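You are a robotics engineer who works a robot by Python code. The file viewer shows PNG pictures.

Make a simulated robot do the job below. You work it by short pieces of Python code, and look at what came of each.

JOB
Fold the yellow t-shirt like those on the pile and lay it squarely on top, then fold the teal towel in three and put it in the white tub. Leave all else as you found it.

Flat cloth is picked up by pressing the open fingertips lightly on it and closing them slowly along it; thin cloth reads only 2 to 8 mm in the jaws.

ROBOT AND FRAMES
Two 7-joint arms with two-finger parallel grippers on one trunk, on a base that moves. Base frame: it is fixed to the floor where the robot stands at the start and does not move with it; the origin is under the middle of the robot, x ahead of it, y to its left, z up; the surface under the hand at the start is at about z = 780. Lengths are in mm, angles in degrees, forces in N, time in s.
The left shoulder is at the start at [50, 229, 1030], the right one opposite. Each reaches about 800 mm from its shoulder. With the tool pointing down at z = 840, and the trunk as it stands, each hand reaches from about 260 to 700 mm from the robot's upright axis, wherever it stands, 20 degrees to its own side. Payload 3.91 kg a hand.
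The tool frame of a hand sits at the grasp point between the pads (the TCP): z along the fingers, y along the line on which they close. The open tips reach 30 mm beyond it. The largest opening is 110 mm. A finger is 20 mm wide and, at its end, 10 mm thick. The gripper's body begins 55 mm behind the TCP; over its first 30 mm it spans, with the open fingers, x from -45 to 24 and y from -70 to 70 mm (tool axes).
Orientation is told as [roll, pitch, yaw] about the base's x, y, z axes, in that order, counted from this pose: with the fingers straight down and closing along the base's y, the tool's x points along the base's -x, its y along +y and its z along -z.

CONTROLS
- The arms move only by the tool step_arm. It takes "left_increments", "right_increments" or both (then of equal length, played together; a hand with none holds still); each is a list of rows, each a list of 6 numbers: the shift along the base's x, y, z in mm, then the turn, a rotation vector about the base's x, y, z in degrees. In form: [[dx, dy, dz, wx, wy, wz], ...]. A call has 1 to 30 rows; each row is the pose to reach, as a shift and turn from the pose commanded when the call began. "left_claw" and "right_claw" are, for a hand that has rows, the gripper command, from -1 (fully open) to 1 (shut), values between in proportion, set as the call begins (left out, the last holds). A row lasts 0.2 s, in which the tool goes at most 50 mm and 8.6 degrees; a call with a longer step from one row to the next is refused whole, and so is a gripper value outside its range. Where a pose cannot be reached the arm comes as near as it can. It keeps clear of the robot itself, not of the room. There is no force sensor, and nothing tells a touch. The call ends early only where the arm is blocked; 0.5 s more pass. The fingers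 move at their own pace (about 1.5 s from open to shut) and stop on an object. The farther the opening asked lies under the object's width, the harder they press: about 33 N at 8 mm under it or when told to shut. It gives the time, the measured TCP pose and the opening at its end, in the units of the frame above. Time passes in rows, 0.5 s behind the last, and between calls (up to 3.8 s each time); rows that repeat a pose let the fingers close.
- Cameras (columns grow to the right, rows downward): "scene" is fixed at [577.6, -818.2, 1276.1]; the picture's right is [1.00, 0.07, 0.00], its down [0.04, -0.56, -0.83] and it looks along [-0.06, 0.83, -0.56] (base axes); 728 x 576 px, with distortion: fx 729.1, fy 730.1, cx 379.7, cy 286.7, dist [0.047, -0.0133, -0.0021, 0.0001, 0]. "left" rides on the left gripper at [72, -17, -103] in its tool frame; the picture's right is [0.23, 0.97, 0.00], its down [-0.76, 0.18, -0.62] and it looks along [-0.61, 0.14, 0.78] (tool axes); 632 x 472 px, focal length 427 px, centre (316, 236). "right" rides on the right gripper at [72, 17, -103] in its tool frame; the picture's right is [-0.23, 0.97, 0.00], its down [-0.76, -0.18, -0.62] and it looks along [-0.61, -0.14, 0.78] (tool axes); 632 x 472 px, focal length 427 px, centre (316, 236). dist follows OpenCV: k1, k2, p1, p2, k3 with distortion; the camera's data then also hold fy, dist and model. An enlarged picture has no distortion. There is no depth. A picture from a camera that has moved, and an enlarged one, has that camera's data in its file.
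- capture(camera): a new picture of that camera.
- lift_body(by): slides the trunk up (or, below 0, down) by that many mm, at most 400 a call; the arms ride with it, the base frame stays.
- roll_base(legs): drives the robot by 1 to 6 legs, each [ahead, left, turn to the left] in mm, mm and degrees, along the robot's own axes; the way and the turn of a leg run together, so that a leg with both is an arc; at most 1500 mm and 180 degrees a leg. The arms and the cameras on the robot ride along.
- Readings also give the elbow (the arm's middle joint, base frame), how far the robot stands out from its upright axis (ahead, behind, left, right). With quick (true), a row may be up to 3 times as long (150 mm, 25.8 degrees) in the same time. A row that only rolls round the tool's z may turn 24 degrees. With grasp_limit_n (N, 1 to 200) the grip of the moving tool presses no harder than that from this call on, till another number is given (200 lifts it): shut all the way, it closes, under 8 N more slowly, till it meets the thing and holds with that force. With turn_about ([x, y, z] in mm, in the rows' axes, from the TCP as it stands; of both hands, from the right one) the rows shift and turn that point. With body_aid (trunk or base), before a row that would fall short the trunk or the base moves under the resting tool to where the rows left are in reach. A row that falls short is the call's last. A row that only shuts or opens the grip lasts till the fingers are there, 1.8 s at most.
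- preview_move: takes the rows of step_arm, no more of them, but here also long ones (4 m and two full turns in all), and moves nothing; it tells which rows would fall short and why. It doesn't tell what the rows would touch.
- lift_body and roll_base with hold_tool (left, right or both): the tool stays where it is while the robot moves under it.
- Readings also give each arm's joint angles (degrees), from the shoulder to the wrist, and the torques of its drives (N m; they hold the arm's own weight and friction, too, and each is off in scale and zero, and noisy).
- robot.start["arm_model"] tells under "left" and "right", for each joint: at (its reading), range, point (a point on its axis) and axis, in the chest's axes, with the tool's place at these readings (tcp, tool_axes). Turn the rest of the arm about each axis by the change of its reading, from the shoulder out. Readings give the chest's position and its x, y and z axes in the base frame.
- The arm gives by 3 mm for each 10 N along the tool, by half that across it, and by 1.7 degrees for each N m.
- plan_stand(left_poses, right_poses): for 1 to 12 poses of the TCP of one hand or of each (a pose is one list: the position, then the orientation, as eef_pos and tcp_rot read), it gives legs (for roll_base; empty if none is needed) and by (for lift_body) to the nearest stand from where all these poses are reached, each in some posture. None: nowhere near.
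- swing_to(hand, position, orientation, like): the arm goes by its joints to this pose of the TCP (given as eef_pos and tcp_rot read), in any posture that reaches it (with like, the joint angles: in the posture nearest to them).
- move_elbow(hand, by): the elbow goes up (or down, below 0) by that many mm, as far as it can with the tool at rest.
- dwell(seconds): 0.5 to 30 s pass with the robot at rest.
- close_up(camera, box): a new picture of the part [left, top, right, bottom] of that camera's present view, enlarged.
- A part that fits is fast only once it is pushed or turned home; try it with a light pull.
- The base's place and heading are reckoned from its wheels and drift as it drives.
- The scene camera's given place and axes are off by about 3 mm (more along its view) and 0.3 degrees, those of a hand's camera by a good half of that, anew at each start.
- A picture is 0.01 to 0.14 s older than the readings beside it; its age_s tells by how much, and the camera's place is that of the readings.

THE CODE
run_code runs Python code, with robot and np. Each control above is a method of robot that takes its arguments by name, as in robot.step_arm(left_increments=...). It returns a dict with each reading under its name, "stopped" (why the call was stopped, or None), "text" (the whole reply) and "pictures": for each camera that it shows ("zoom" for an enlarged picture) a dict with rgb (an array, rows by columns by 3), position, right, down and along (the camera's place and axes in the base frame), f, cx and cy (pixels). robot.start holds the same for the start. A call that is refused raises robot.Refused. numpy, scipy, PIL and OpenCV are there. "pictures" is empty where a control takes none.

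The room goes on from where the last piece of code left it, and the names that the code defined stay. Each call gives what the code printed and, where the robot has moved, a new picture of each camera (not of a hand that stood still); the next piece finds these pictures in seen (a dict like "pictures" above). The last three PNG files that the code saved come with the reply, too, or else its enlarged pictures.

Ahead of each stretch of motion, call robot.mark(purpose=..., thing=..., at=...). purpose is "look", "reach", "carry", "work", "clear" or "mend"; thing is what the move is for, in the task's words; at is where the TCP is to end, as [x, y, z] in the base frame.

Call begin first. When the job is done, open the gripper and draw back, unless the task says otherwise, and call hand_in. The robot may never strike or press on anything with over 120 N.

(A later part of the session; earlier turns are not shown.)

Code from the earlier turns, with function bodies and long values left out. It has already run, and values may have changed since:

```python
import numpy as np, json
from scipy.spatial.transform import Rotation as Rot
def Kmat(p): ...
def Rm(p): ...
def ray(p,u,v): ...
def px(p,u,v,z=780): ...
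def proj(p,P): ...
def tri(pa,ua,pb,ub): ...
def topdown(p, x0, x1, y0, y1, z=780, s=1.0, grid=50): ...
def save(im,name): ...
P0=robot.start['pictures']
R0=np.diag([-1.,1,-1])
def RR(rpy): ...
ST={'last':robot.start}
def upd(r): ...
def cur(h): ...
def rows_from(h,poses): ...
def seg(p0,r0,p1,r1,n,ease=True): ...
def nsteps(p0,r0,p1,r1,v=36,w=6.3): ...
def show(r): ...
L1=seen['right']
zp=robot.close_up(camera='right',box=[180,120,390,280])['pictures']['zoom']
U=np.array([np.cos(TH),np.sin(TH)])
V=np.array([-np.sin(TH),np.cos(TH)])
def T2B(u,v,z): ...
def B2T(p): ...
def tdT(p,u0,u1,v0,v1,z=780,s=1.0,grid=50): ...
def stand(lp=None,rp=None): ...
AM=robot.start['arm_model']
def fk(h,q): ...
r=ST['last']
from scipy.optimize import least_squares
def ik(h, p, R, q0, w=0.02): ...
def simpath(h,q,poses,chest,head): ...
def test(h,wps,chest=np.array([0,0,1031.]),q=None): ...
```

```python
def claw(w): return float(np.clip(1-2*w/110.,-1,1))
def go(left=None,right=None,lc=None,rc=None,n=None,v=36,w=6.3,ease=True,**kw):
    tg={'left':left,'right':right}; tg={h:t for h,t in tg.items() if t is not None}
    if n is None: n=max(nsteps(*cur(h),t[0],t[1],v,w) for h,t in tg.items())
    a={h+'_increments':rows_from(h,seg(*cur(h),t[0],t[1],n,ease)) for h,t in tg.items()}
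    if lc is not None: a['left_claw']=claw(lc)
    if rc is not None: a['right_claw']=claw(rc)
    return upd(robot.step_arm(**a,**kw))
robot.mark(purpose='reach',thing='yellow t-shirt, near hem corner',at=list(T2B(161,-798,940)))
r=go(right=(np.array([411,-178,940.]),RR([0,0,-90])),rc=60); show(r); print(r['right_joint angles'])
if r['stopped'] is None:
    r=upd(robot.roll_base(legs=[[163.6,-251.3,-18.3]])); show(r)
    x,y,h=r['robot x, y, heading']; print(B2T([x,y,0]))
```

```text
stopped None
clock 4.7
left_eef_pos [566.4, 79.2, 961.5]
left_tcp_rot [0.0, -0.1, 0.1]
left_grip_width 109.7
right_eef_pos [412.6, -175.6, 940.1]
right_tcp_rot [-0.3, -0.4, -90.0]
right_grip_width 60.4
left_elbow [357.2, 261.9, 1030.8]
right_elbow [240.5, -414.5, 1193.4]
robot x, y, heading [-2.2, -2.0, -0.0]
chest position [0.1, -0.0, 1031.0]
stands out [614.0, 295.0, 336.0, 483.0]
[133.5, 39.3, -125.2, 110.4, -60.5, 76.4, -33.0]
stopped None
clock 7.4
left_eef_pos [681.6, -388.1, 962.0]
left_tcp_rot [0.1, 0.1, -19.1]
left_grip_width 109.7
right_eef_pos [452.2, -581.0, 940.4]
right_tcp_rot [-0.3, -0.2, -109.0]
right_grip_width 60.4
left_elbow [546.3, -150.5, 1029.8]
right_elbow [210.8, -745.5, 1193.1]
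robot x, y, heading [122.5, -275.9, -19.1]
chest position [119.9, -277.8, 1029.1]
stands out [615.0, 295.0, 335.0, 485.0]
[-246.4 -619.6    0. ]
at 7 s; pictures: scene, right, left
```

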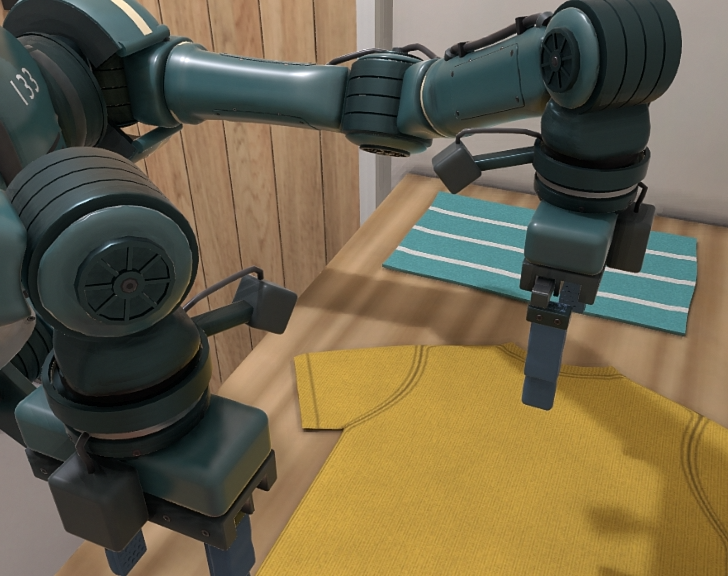

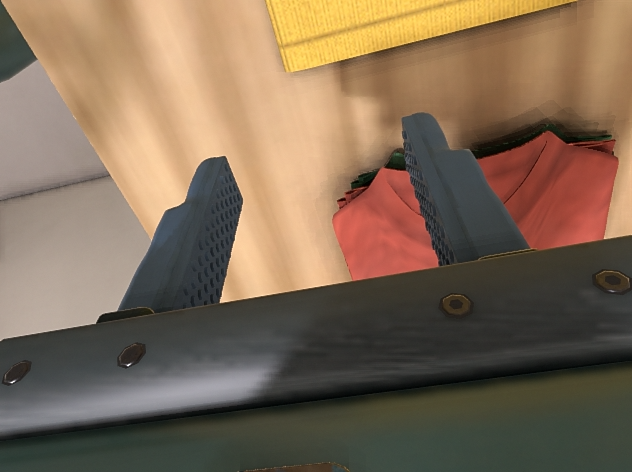

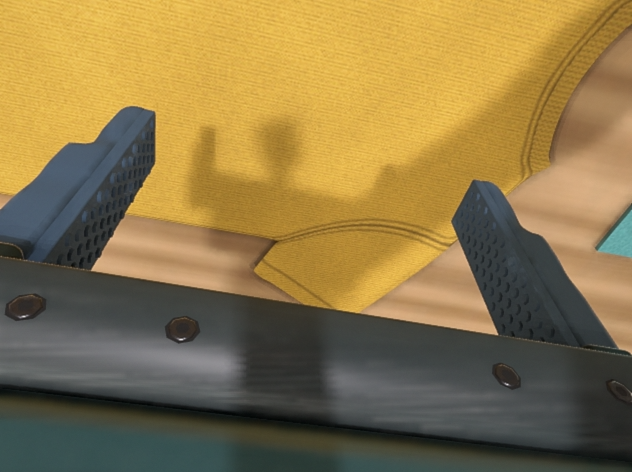

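```python
R2=seen['right']; L2=seen['left']; S2=seen['scene']
for nm,uv in dict(armF=(276,240),slB=(254,269),neck=(551,161),towel=(597,247)).items(): print(nm,B2T(px(L2,*uv,z=782)))
print('hem',B2T(px(R2,287,72,z=780)))
print('hem tri',B2T(tri(R2,(287,72),L1,(297,88))[0]))
za=robot.close_up(camera='right',box=[320,90,632,290])['pictures']['zoom']
zb=robot.close_up(camera='right',box=[230,0,390,120])['pictures']['zoom']
save(tdT(R2,-50,450,-1100,-700,s=2),'td_r.png')
save(tdT(L2,250,650,-800,-250,s=2,z=782),'td_l.png')
save(za['rgb'],'za.png')
```

```text
armF [ 477.9 -549.3  782. ]
slB [ 515.6 -563.5  782. ]
neck [ 359.3 -360.6  782. ]
towel [ 426.6 -275.2  782. ]
hem [ 144.  -810.6  780. ]
hem tri [ 144.2 -810.3  784.7]
at 7 s; pictures: td_r.png, td_l.png, za.png
```

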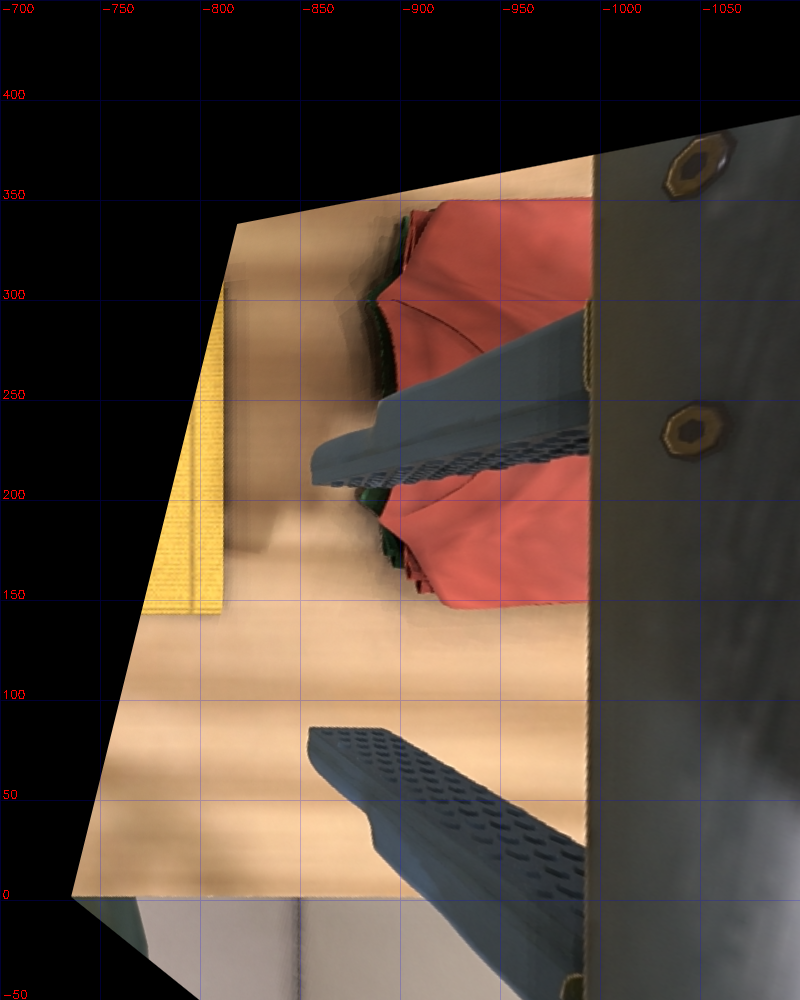

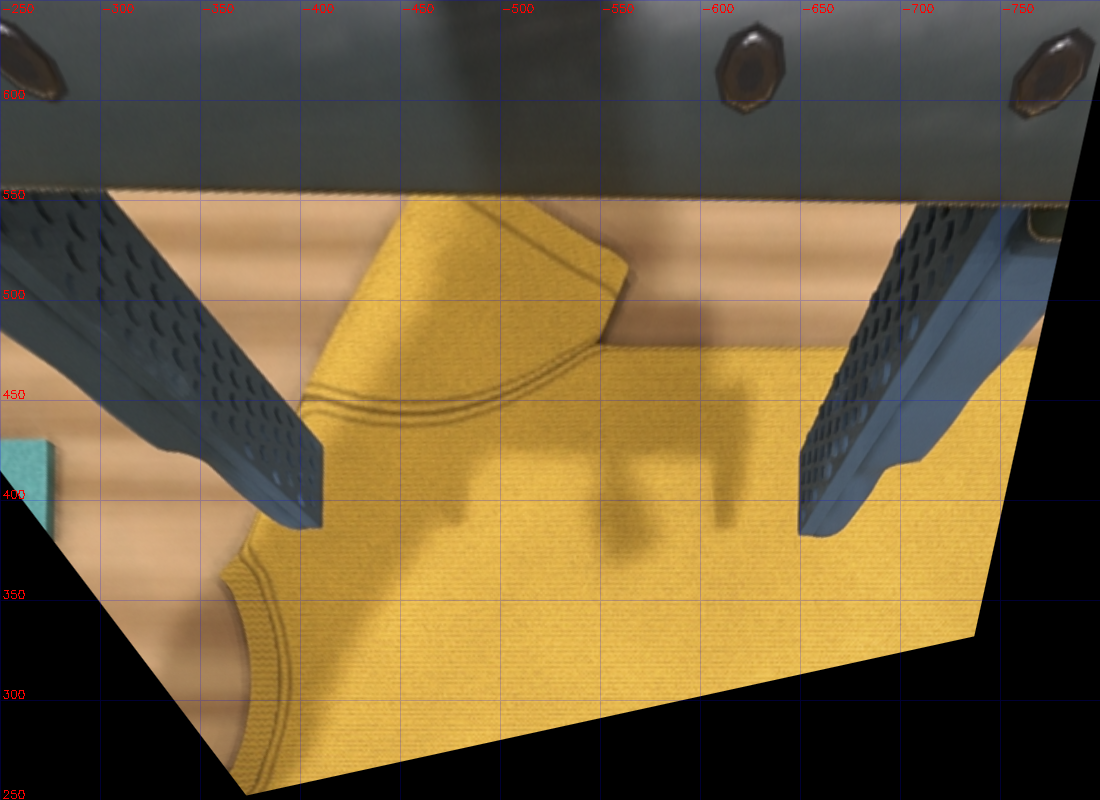

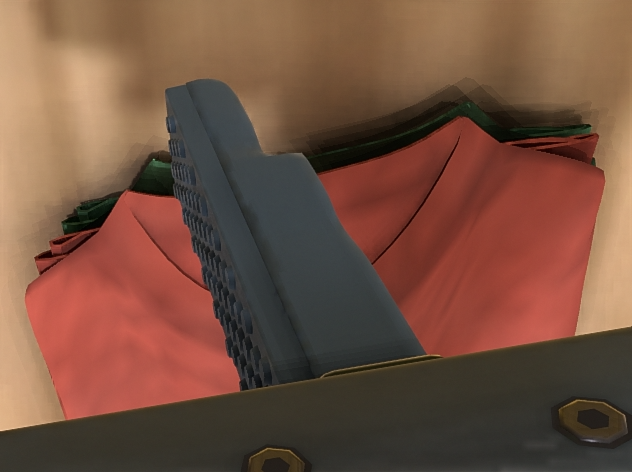

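```python
for nm,a,b in [('colN',(353,99),(128,191)),('colF',(529,187),(463,117)),('shN',(236,109),(27,290)),('shF',(555,257),(603,172)),('gcolF',(530,162),(468,100)),('gcolN',(362,75),(157,152)),('rhemF',(565,238),(598,135))]:
    P,e=tri(zp,a,za,b); print(nm,B2T(P),round(e,1))
for z in (795,805):
  for nm,uv in dict(botN=(68,343),botF=(342,436),gbotN=(72,310),shN=(236,109),shF=(555,257),colN=(353,99),colF=(529,187)).items(): print(z,nm,B2T(px(zp,*uv,z=z)))
save(zb['rgb'],'zb.png')
```

```text
colN [ 190.  -875.3  806. ] 1.3
colF [ 289.8 -874.2  805.1] 0.3
shN [ 151.2 -905.3  807.7] 3.5
shF [ 331.3 -901.5  808.4] 0.6
gcolF [ 308.1 -888.7  767.7] 2.6
gcolN [ 202.7 -882.8  774.1] 3.6
rhemF [ 331.6 -892.7  801.9] 1.4
795 botN [  171.  -1111.6   795. ]
795 botF [  348.7 -1108.2   795. ]
795 gbotN [  160.3 -1084.5   795. ]
795 shN [ 157.3 -917.7  795. ]
795 shF [ 343.6 -912.3  795. ]
795 colN [ 196.2 -884.   795. ]
795 colF [ 297.9 -881.6  795. ]
805 botN [  166. -1099.   805.]
805 botF [  339.5 -1095.7   805. ]
805 gbotN [  155.6 -1072.6   805. ]
805 shN [ 152.7 -909.7  805. ]
805 shF [ 334.5 -904.5  805. ]
805 colN [ 190.6 -876.8  805. ]
805 colF [ 289.9 -874.5  805. ]
at 7 s; pictures: zb.png
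```

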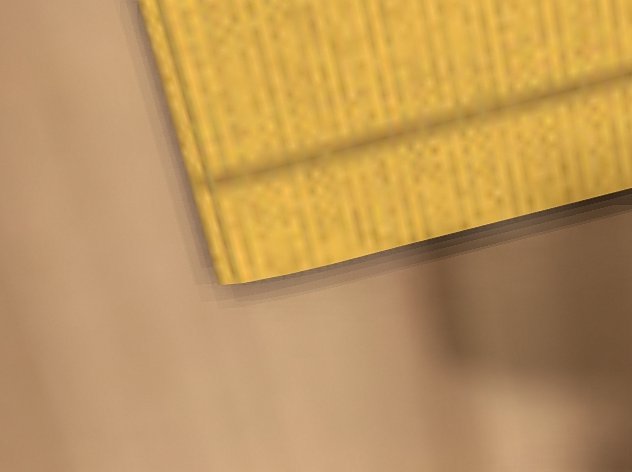

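```python
YT=-18.3
def TR(yaw=0,tu=0,tv=0):
    # yaw in table axes; then tilt: tu>0 fingers point toward +u, tv>0 fingers point toward +v
    return RR([0,0,YT])*Rot.from_rotvec(np.radians([tv,-tu,0]))*RR([0,0,yaw])
def st():
    r=ST['last']
    for h in ('left','right'):
        p,R=cur(h); t=p+30*(R.as_matrix()@R0)[:,2]
        print(h,'tcp',B2T(p),'tip',B2T(t),'rot',(RR([0,0,-YT])*R).as_euler('xyz',degrees=True),'w',r[h+'_grip_width'],'elb',B2T(r[h+'_elbow']),'q',np.round(r[h+'_joint angles']))
    print('stopped',r['stopped'],'clock',r['clock'],'chest',B2T(r['chest position']))
robot.mark(purpose='reach',thing='yellow t-shirt, near sleeve and hem corner',at=list(T2B(78,-476,810)))
r=go(left=(T2B(78,-476,850),TR(-90)),right=(T2B(164,-797,850),TR(-90)),lc=42,rc=36); st()
```

```text
left tcp [  77.5 -473.8  849.2] tip [  77.3 -473.8  819.2] rot [ -0.3   0.1 -89.8] w 41.3 elb [  29.  -181.4 1010.4] q [ 84.  48. -81. 132.  90. -96.  -5.]
right tcp [ 165.1 -795.9  849.2] tip [ 165.  -796.1  819.2] rot [ -0.2  -0.3 -90.1] w 36.4 elb [   20.1 -1032.4  1151.7] q [ 121.   38. -126.  113.  -72.   67.  -28.]
stopped None clock 11.6 chest [-246.6 -621.2 1029.3]
at 12 s; pictures: scene, right, left
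```

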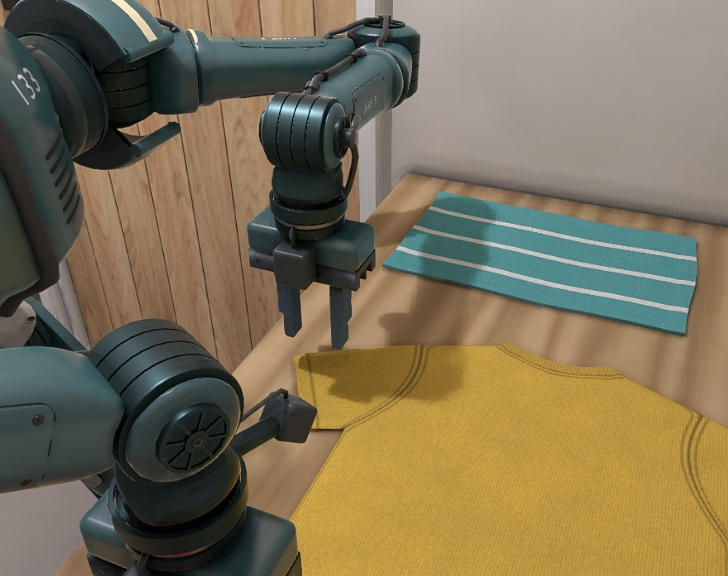

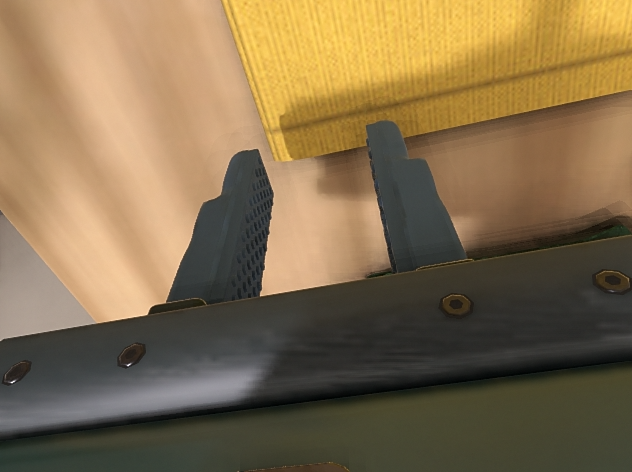

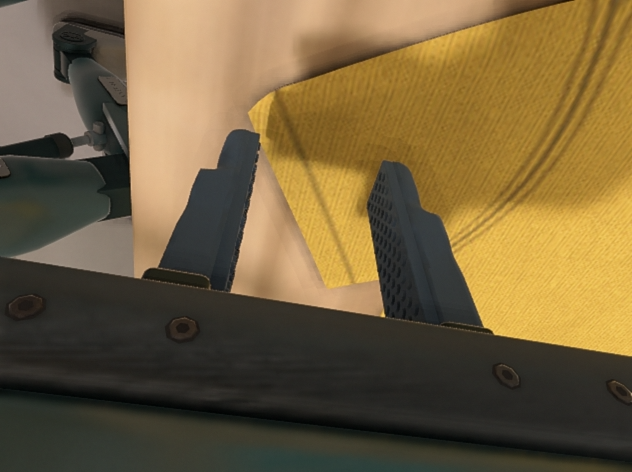

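```python
R3=seen['right']; L3=seen['left']; S3=seen['scene']
zc=robot.close_up(camera='right',box=[220,90,380,210])['pictures']['zoom']
save(tdT(R3,80,260,-860,-720,s=4,z=781,grid=20),'td_r.png')
save(tdT(L3,-10,200,-580,-380,s=4,z=782,grid=20),'td_l.png')
save(zc['rgb'],'zc.png')
print(B2T(tri(zb,(221,283),R3,(274,160))[0]))
print(B2T(px(L3,248,112,z=782)),B2T(px(L3,328,289,z=782)))
print(B2T(tri(L3,(248,112),L3 if False else S3,(294,355))[0]),B2T(tri(L3,(328,289),S3,(302,429))[0]))
```

```text
[ 143.9 -809.   784.4]
[  49.4 -476.8  782. ] [ 107.1 -569.5  782. ]
[  48.6 -475.4  786.5] [ 105.3 -566.8  785.3]
at 12 s; pictures: td_r.png, td_l.png, zc.png
```

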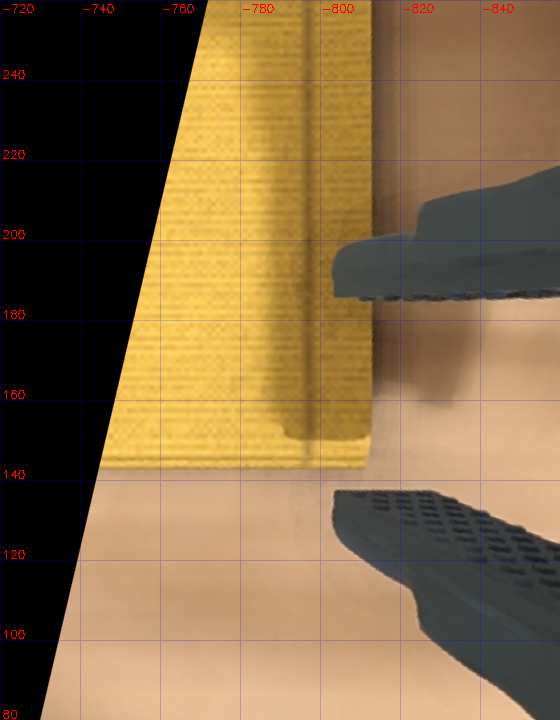

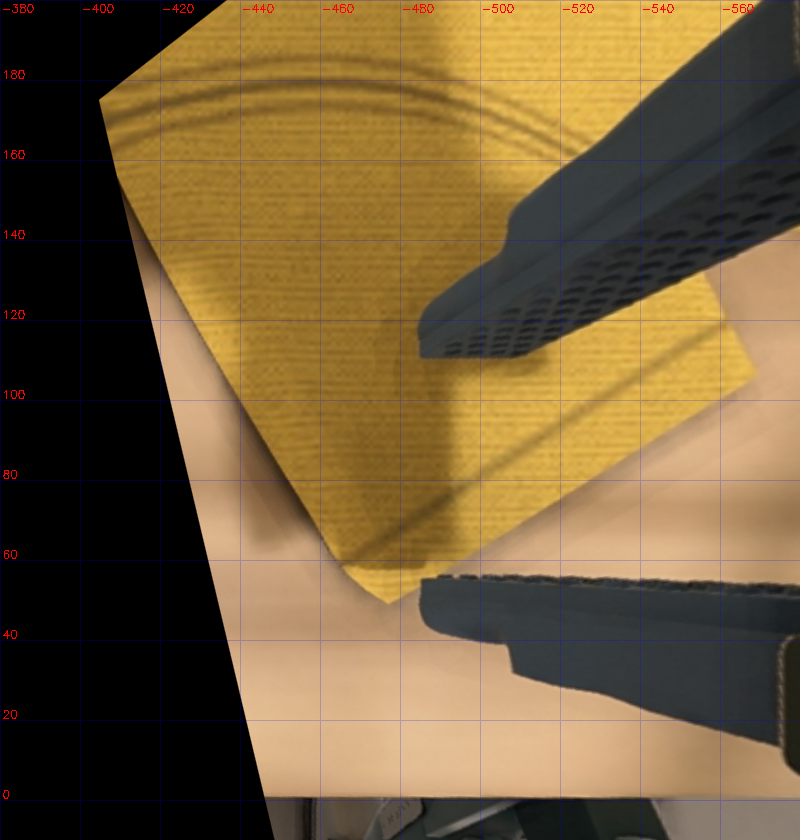

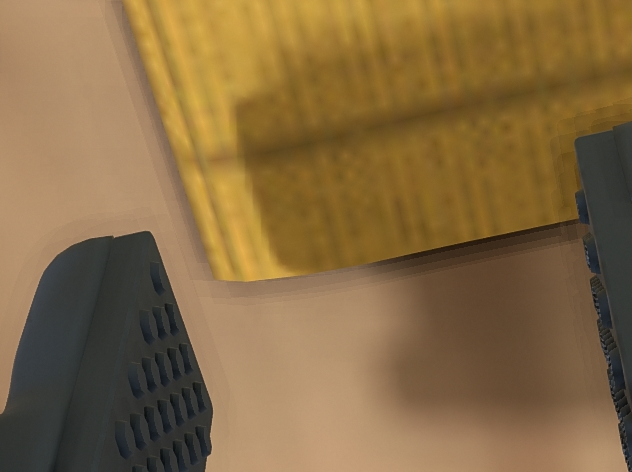

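```python
def force(h,r0,r1):
    q=np.array(r1[h+'_joint angles']); p,Rt,_=fk(h,q); J=[]
    for i in range(7):
        d=q.copy(); d[i]+=0.1; J.append((fk(h,d)[0]-p)/np.radians(0.1)/1000)
    dt=np.array(r1[h+'_joint torques'])-np.array(r0[h+'_joint torques'])
    return -np.linalg.lstsq(np.array(J),dt,rcond=None)[0]
def rel(left=None,right=None,lc=None,rc=None,**kw):
    # rows given as table-axis shifts
    a={}
    for h,rows in (('left',left),('right',right)):
        if rows is not None: a[h+'_increments']=[list(np.r_[x[0]*U+x[1]*V,x[2],0,0,0]) for x in rows]
    if lc is not None: a['left_claw']=claw(lc)
    if rc is not None: a['right_claw']=claw(rc)
    return upd(robot.step_arm(**a,**kw))
ra=ST['last']
fr=[0.35,0.7,0.88,0.96,1]
rb=rel(left=[[0.5*f,-1.2*f,-39.2*f] for f in fr],right=[[0,-1*f,-39.2*f] for f in fr]); st()
for h in ('left','right'): print(h,force(h,ra,rb),ra[h+'_joint torques'],rb[h+'_joint torques'])
```

```text
left tcp [  80.5 -476.2  811.9] tip [  80.5 -476.3  781.9] rot [ -0.   -0.2 -89.8] w 41.3 elb [  26.5 -178.6  990.7] q [ 79.  48. -85. 131.  83. -93.  -6.]
right tcp [ 164.1 -797.4  812.6] tip [ 164.3 -797.5  782.6] rot [  0.4  -0.1 -90.1] w 36.4 elb [   29.2 -1038.7  1124.8] q [ 115.   39. -126.  113.  -79.   65.  -25.]
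stopped None clock 12.9 chest [-247.8 -621.4 1030.8]
left [ 0.7 -1.3  4.7] [10.28, 0.57, 3.75, -0.04, -0.06, -0.29, 0.19] [8.42, 1.54, 2.74, 0.12, -0.11, 0.01, 0.12]
right [ 2.4 -1.1  1. ] [11.13, -0.41, 5.49, -1.78, -0.04, -0.01, -0.07] [10.47, -1.09, 4.97, -0.55, 0.06, -0.05, -0.05]
at 13 s; pictures: scene, right, left
```

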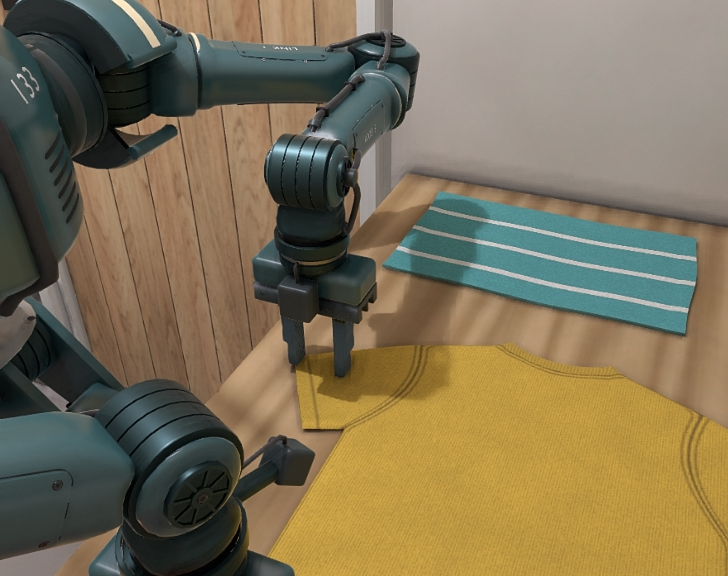

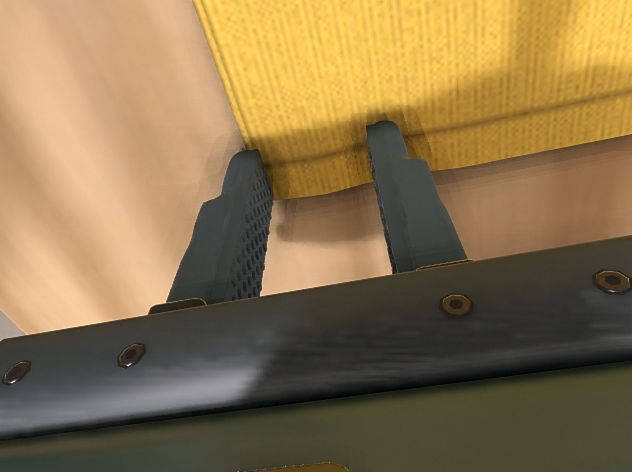

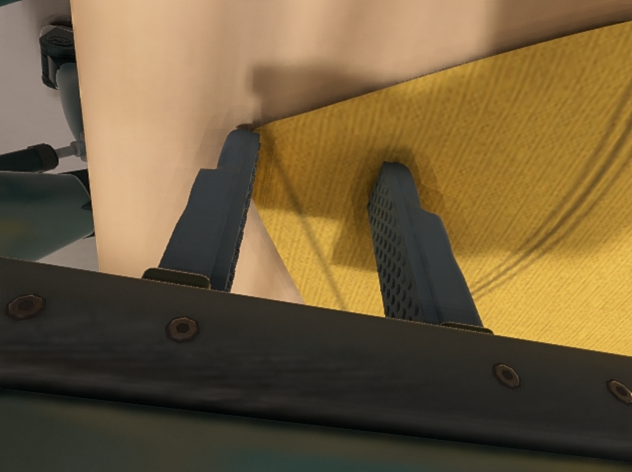

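```python
rc_=rel(left=[[0,0,-3]],right=[[0,0,-3.5]]); st()
for h in ('left','right'): print(h,force(h,ra,rc_),rc_[h+'_joint torques'])
```

```text
left tcp [  80.3 -476.2  811.6] tip [  80.3 -476.2  781.6] rot [  0.1   0.  -89.9] w 41.3 elb [  26.5 -178.6  990.7] q [ 79.  48. -85. 131.  83. -92.  -6.]
right tcp [ 164.4 -797.1  812.2] tip [ 164.7 -797.2  782.2] rot [  0.6  -0.2 -90.2] w 35.9 elb [   28.  -1036.5  1124.8] q [ 115.   39. -126.  113.  -80.   65.  -25.]
stopped None clock 13.6 chest [-248.3 -621.4 1030.8]
left [ 0.7 -0.3 10.9] [6.94, 1.21, 1.0, -0.07, -0.07, 0.19, 0.17]
right [ 1.1 -2.4  7.1] [8.58, -1.47, 3.81, -0.4, -0.15, -0.48, -0.08]
at 14 s; pictures: scene
```

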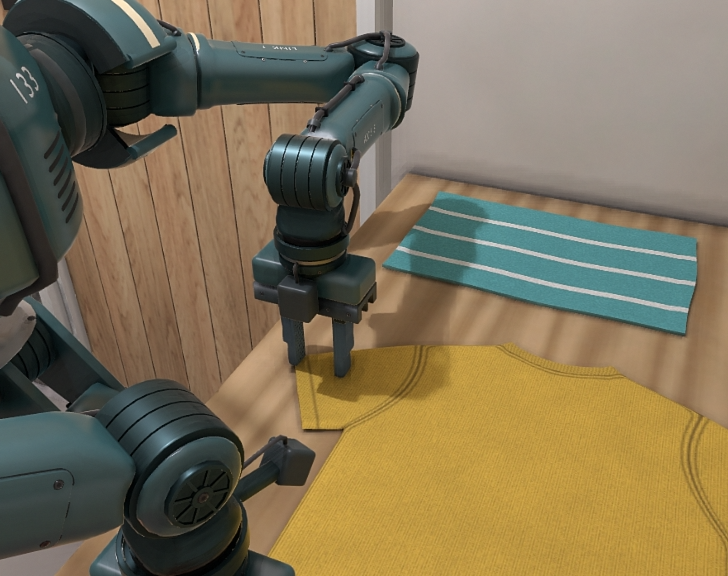

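```python
robot.mark(purpose='work',thing='yellow t-shirt, pinch the near side',at=list(T2B(98,-476,812)))
rel(left=[[6.5,0,1.5]],right=[[5.5,0,1.0]],lc=28,rc=25)
rel(left=[[6.5,0,0]],right=[[6,0,0]],lc=15,rc=13)
r=rel(left=[[5,0,0],[5,0,0]],right=[[4,0,0],[4,0,0]],lc=0,rc=0); st()
a=robot.close_up(camera='scene',box=[260,300,420,430])
b=robot.close_up(camera='right',box=[200,60,440,240])
```

```text
left tcp [  97.2 -476.4  812. ] tip [  97.4 -476.6  782. ] rot [  0.4  -0.4 -89.8] w 2.9 elb [  27.4 -180.6  994.2] q [ 81.  47. -86. 128.  83. -91.  -9.]
right tcp [ 179.8 -797.8  812.2] tip [ 180.  -797.7  782.2] rot [  0.3   0.2 -90.1] w 3.7 elb [   34.4 -1031.7  1123. ] q [ 114.   38. -125.  110.  -78.   66.  -28.]
stopped None clock 16.2 chest [-248.5 -621.  1029.3]
at 16 s; pictures: scene, right, left, 053_zoom.png, 054_zoom.png
```

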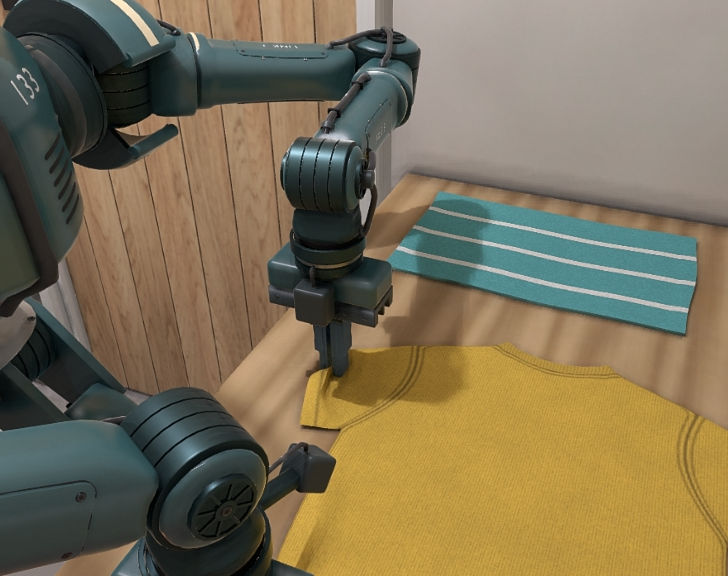

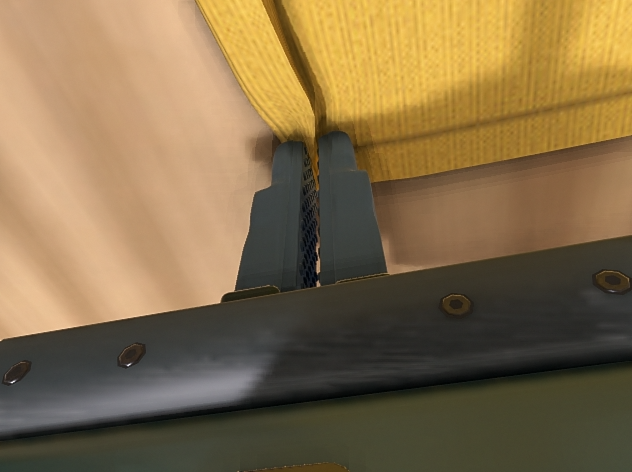

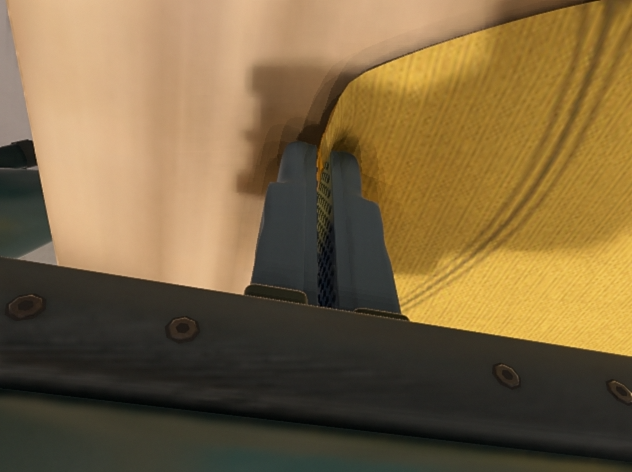

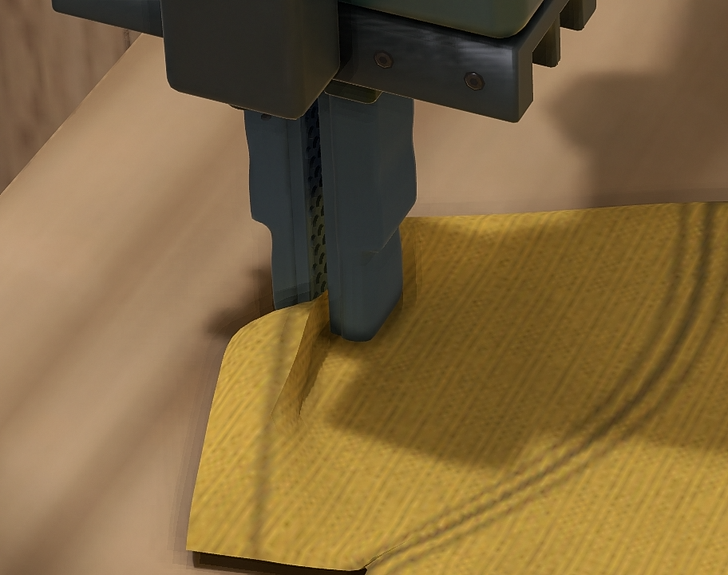

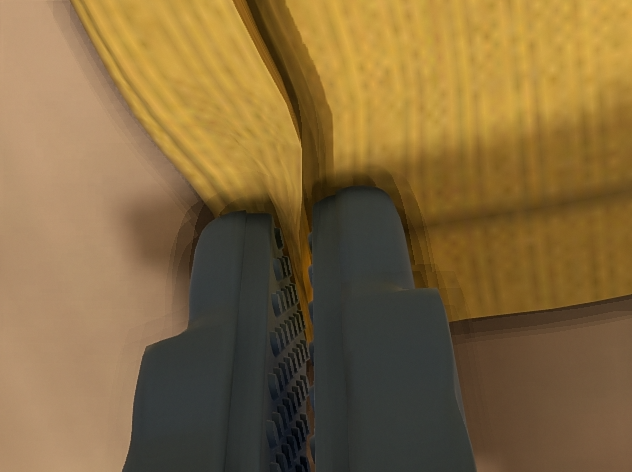

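```python
def tip2tcp(tipT,R): return T2B(*tipT)-30*(R.as_matrix()@R0)[:,2]
def play(left=None,right=None,lc=None,rc=None,preview=False,**kw):
    a={}
    for h,ps in (('left',left),('right',right)):
        if ps is not None: a[h+'_increments']=rows_from(h,ps)
    if preview: 
        print(robot.preview_move(**a)['text']); return
    if lc is not None: a['left_claw']=claw(lc)
    if rc is not None: a['right_claw']=claw(rc)
    return upd(robot.step_arm(**a,**kw))
def arc(u0,u1,v0,v1,z0,z1,H,yaw,t0,t1,ths):
    out=[]
    for th in ths:
        s=(1-np.cos(np.radians(th)))/2; f=th/180
        R=TR(yaw,tu=t0+(t1-t0)*f)
        out.append((tip2tcp((u0+(u1-u0)*s,v0+(v1-v0)*s,z0+(z1-z0)*s+H*np.sin(np.radians(th))),R),R))
    return out
aL=lambda ths: arc(97.4,337,-476.5,-476.5,782,793,102,-90,0,-12,ths)
aR=lambda ths: arc(180,256,-797.7,-798.5,782,792,33,-90,0,-30,ths)
play(aL(np.arange(10,181,10)),aR(np.arange(10,181,10)),preview=True)
robot.mark(purpose='work',thing='yellow t-shirt, fold the near side in',at=list(aL([180])[0][0]))
ths=np.arange(10,101,10)
play(aL(ths),aR(ths)); st()
```

```text
every row is in reach
left tcp [ 241.6 -476.   916.4] tip [ 237.9 -475.9  886.6] rot [ -7.1   0.2 -90. ] w 2.7 elb [  80.7 -246.3 1053. ] q [  95.   33.  -84.   86.   99. -104.  -34.]
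right tcp [ 230.8 -796.   846. ] tip [ 222.1 -796.1  817.3] rot [-16.9  -0.2 -89.8] w 3.5 elb [  69.  -984.8 1106.3] q [ 108.   28. -120.   80.  -58.   86.  -48.]
stopped None clock 18.7 chest [-247.5 -621.8 1030.4]
at 19 s; pictures: scene, right, left
```

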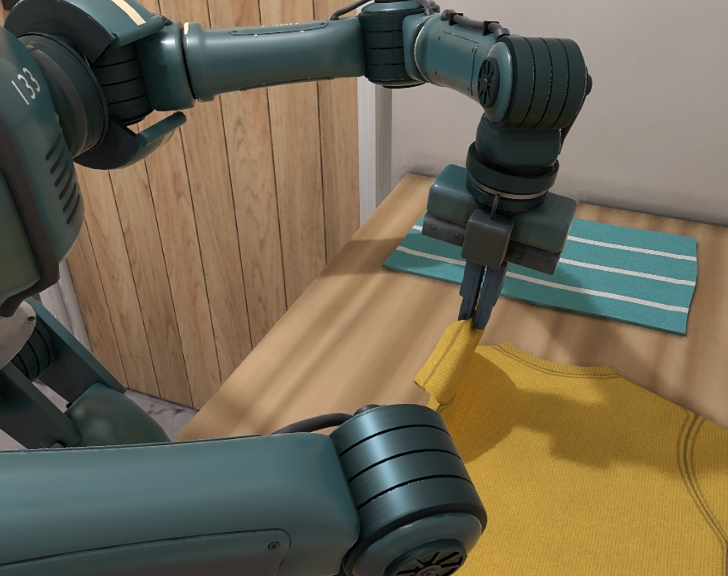

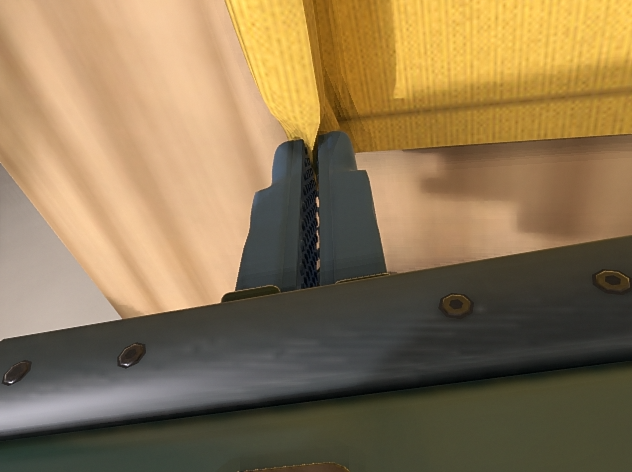

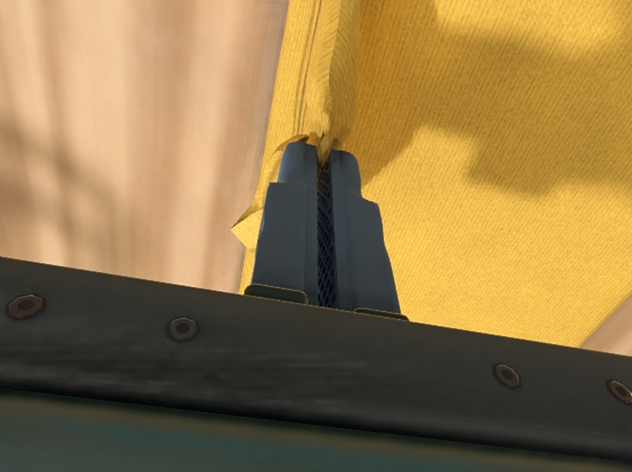

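```python
ths=np.arange(110,181,10)
play(aL(ths),aR(ths)); st()
```

```text
left tcp [ 341.9 -476.8  820.3] tip [ 335.7 -476.6  790.9] rot [-11.9   0.3 -90.5] w 2.7 elb [ 111.8 -347.2 1017.5] q [ 88.  13. -90.  42.  94. -99. -60.]
right tcp [ 272.9 -800.1  818.2] tip [ 258.  -800.1  792.2] rot [-29.8  -0.  -90. ] w 3.5 elb [ 102.4 -919.  1053.3] q [  97.   15. -119.   48.  -53.  102.  -63.]
stopped None clock 21.4 chest [-249.3 -621.5 1028. ]
at 21 s; pictures: scene, right, left
```

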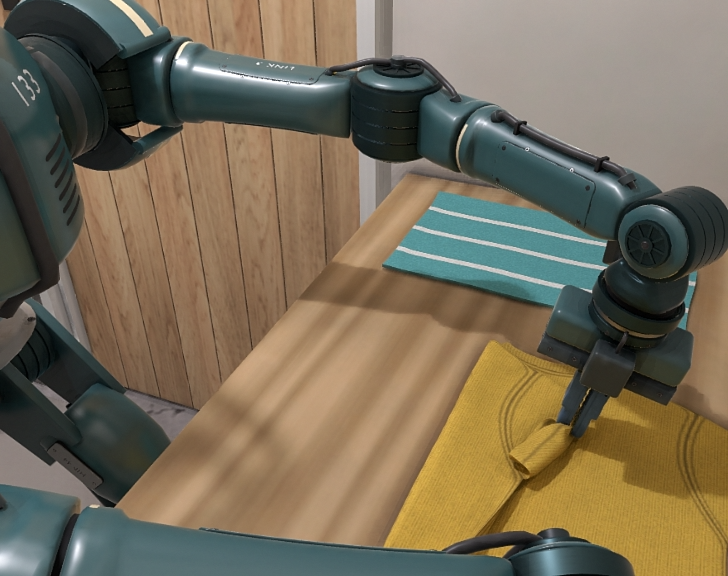

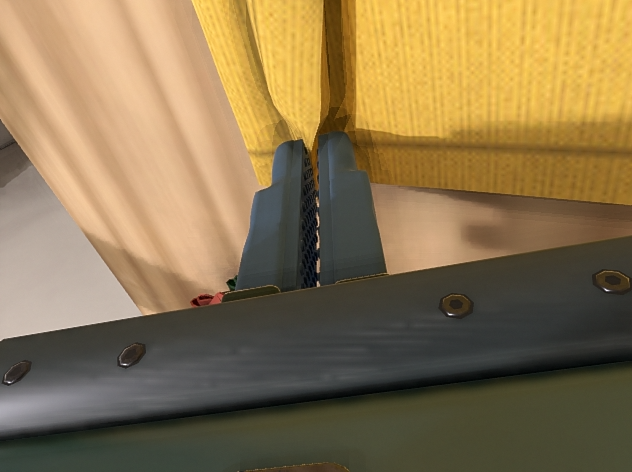

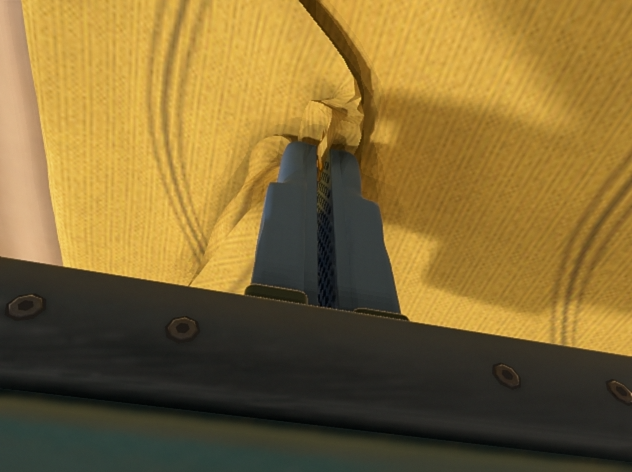

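```python
S4=seen['scene']; R4=seen['right']; L4=seen['left']
save(tdT(S4,100,500,-800,-300,s=2,z=785),'td_s.png')
save(tdT(R4,140,360,-900,-700,s=3,z=785,grid=20),'td_r.png')
a=robot.close_up(camera='scene',box=[440,330,660,540])['pictures']['zoom']; save(a['rgb'],'a.png')
```

```text
at 21 s; pictures: td_s.png, td_r.png, a.png
```

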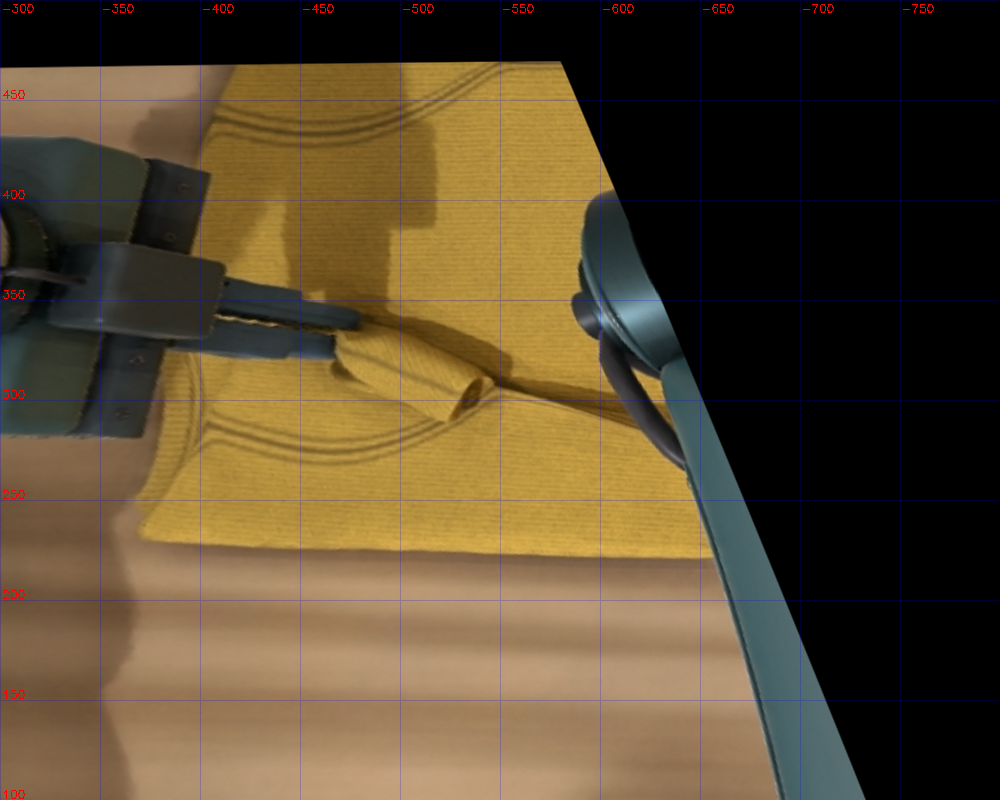

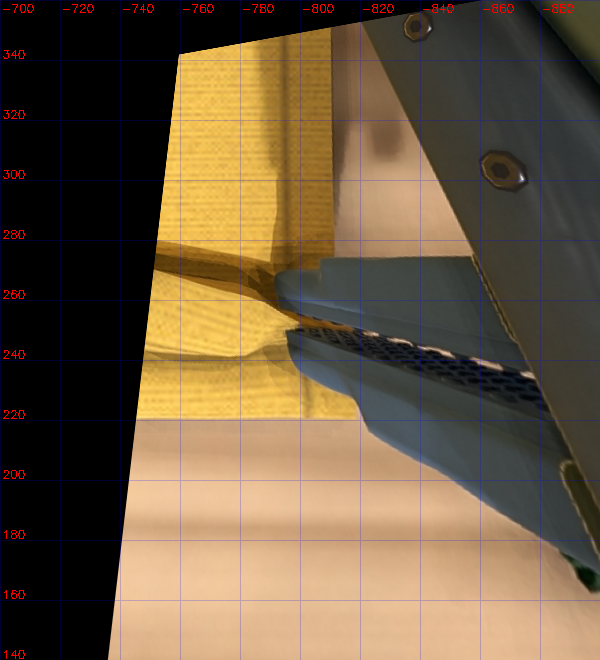

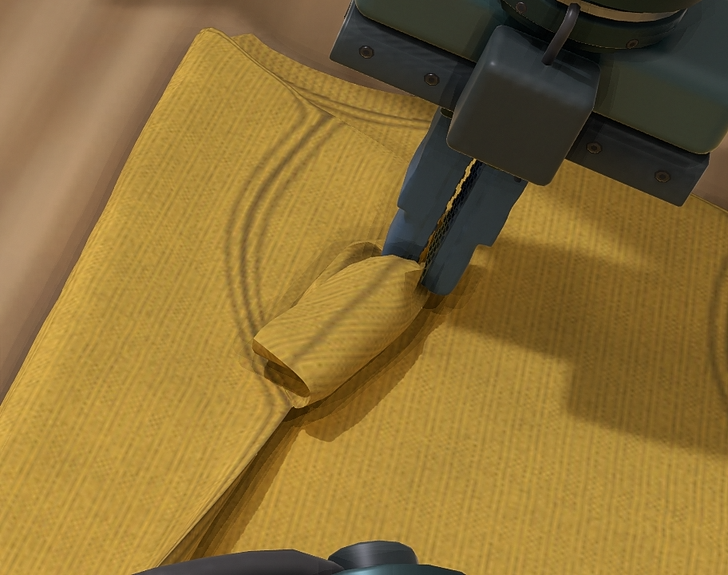

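```python
robot.mark(purpose='clear',thing='yellow t-shirt',at=list(T2B(345,-476,900)))
r=rel(left=[[7,0,4],[14,0,9],[18,0,18],[18,0,45],[15,0,75]],right=[[8,0,8],[15,0,16],[20,0,27],[22,0,50],[22,0,78]],lc=42,rc=36); st()
def inrobot(p,r):
    c=np.array(r['chest position']); h=r['robot x, y, heading'][2]; Rz=RR([0,0,h]).as_matrix(); q=dict(p)
    q['position']=Rz.T@(np.array(p['position'])-np.r_[c[:2],0])
    for k in ('right','down','along'): q[k]=Rz.T@np.array(p[k])
    return q
A=inrobot(P0['scene'],robot.start); B=inrobot(S4,r)
print('label',tri(A,(60,325),B,(76,467)))
for y in (60,100,140):
  for uv in [(20,222),(60,258),(100,288),(165,338),(218,365)]:
    r_=ray(A,*uv); o=A['position']; print(y,uv,o+r_*(y-o[1])/r_[1])
```

```text
left tcp [ 359.2 -477.3  896.5] tip [ 353.  -477.2  867.2] rot [-12.    0.2 -90.1] w 41.9 elb [ 114.  -383.4 1052.6] q [  94.    6.  -87.   28.   94. -107.  -67.]
right tcp [ 294.2 -798.5  896.5] tip [ 279.3 -798.5  870.5] rot [-29.8  -0.  -90. ] w 35.6 elb [ 106.3 -887.5 1080.3] q [ 101.   10. -116.   36.  -52.  113.  -67.]
stopped None clock 22.9 chest [-248.8 -621.5 1028. ]
label (array([  7.6,  76.4, 569.7]), np.float64(2.136900786998635))
60 (20, 222) [  6.   60.  765.5]
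60 (60, 258) [ 48.6  60.  707.6]
60 (100, 288) [ 96.6  60.  657. ]
60 (165, 338) [179.9  60.  566.4]
60 (218, 365) [257.4  60.  515.8]
100 (20, 222) [-20.  100.  742.2]
100 (60, 258) [ 24.5 100.  681.7]
100 (100, 288) [ 74.7 100.  628.8]
100 (165, 338) [161.7 100.  534.1]
100 (218, 365) [242.8 100.  481.2]
140 (20, 222) [-46.  140.  718.9]
140 (60, 258) [  0.5 140.  655.8]
140 (100, 288) [ 52.8 140.  600.6]
140 (165, 338) [143.6 140.  501.8]
140 (218, 365) [228.2 140.  446.6]
at 23 s; pictures: scene, right, left
```

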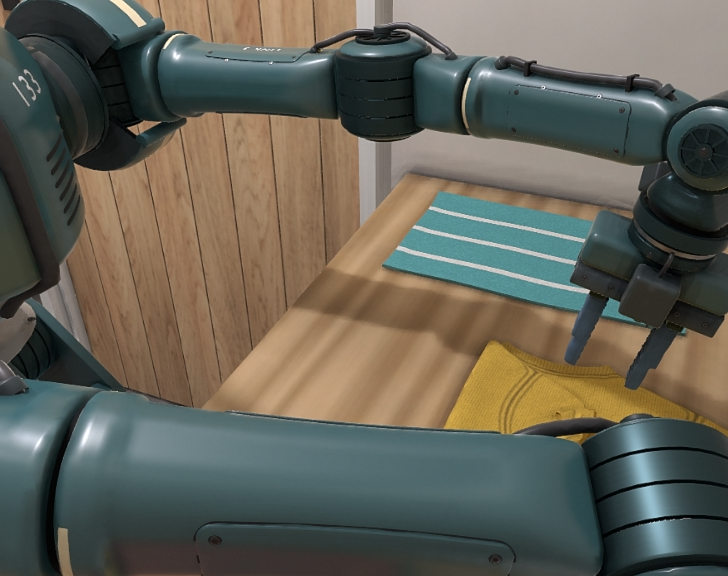

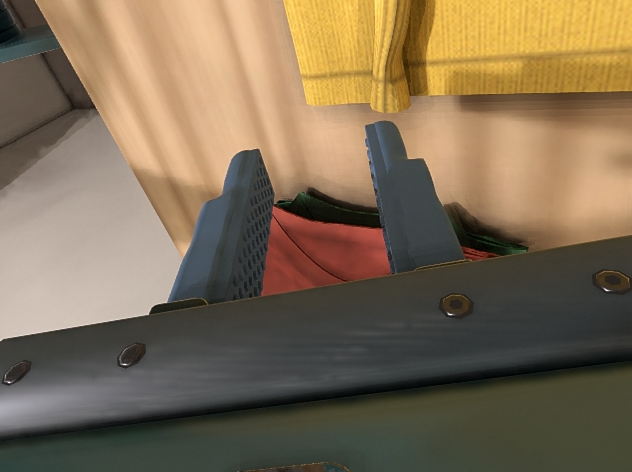

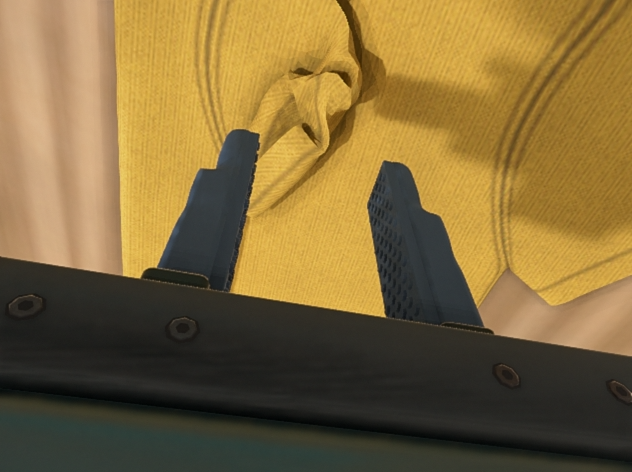

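```python
a=robot.close_up(camera='left',box=[180,0,480,230])['pictures']['zoom']
b=robot.close_up(camera='right',box=[280,0,480,150])['pictures']['zoom']
L5=seen['left'];R5=seen['right']
save(a['rgb'],'a.png');save(b['rgb'],'b.png')
save(tdT(L5,180,600,-650,-380,s=2.5,z=786,grid=20),'td_l.png')
```

```text
at 23 s; pictures: a.png, b.png, td_l.png
```

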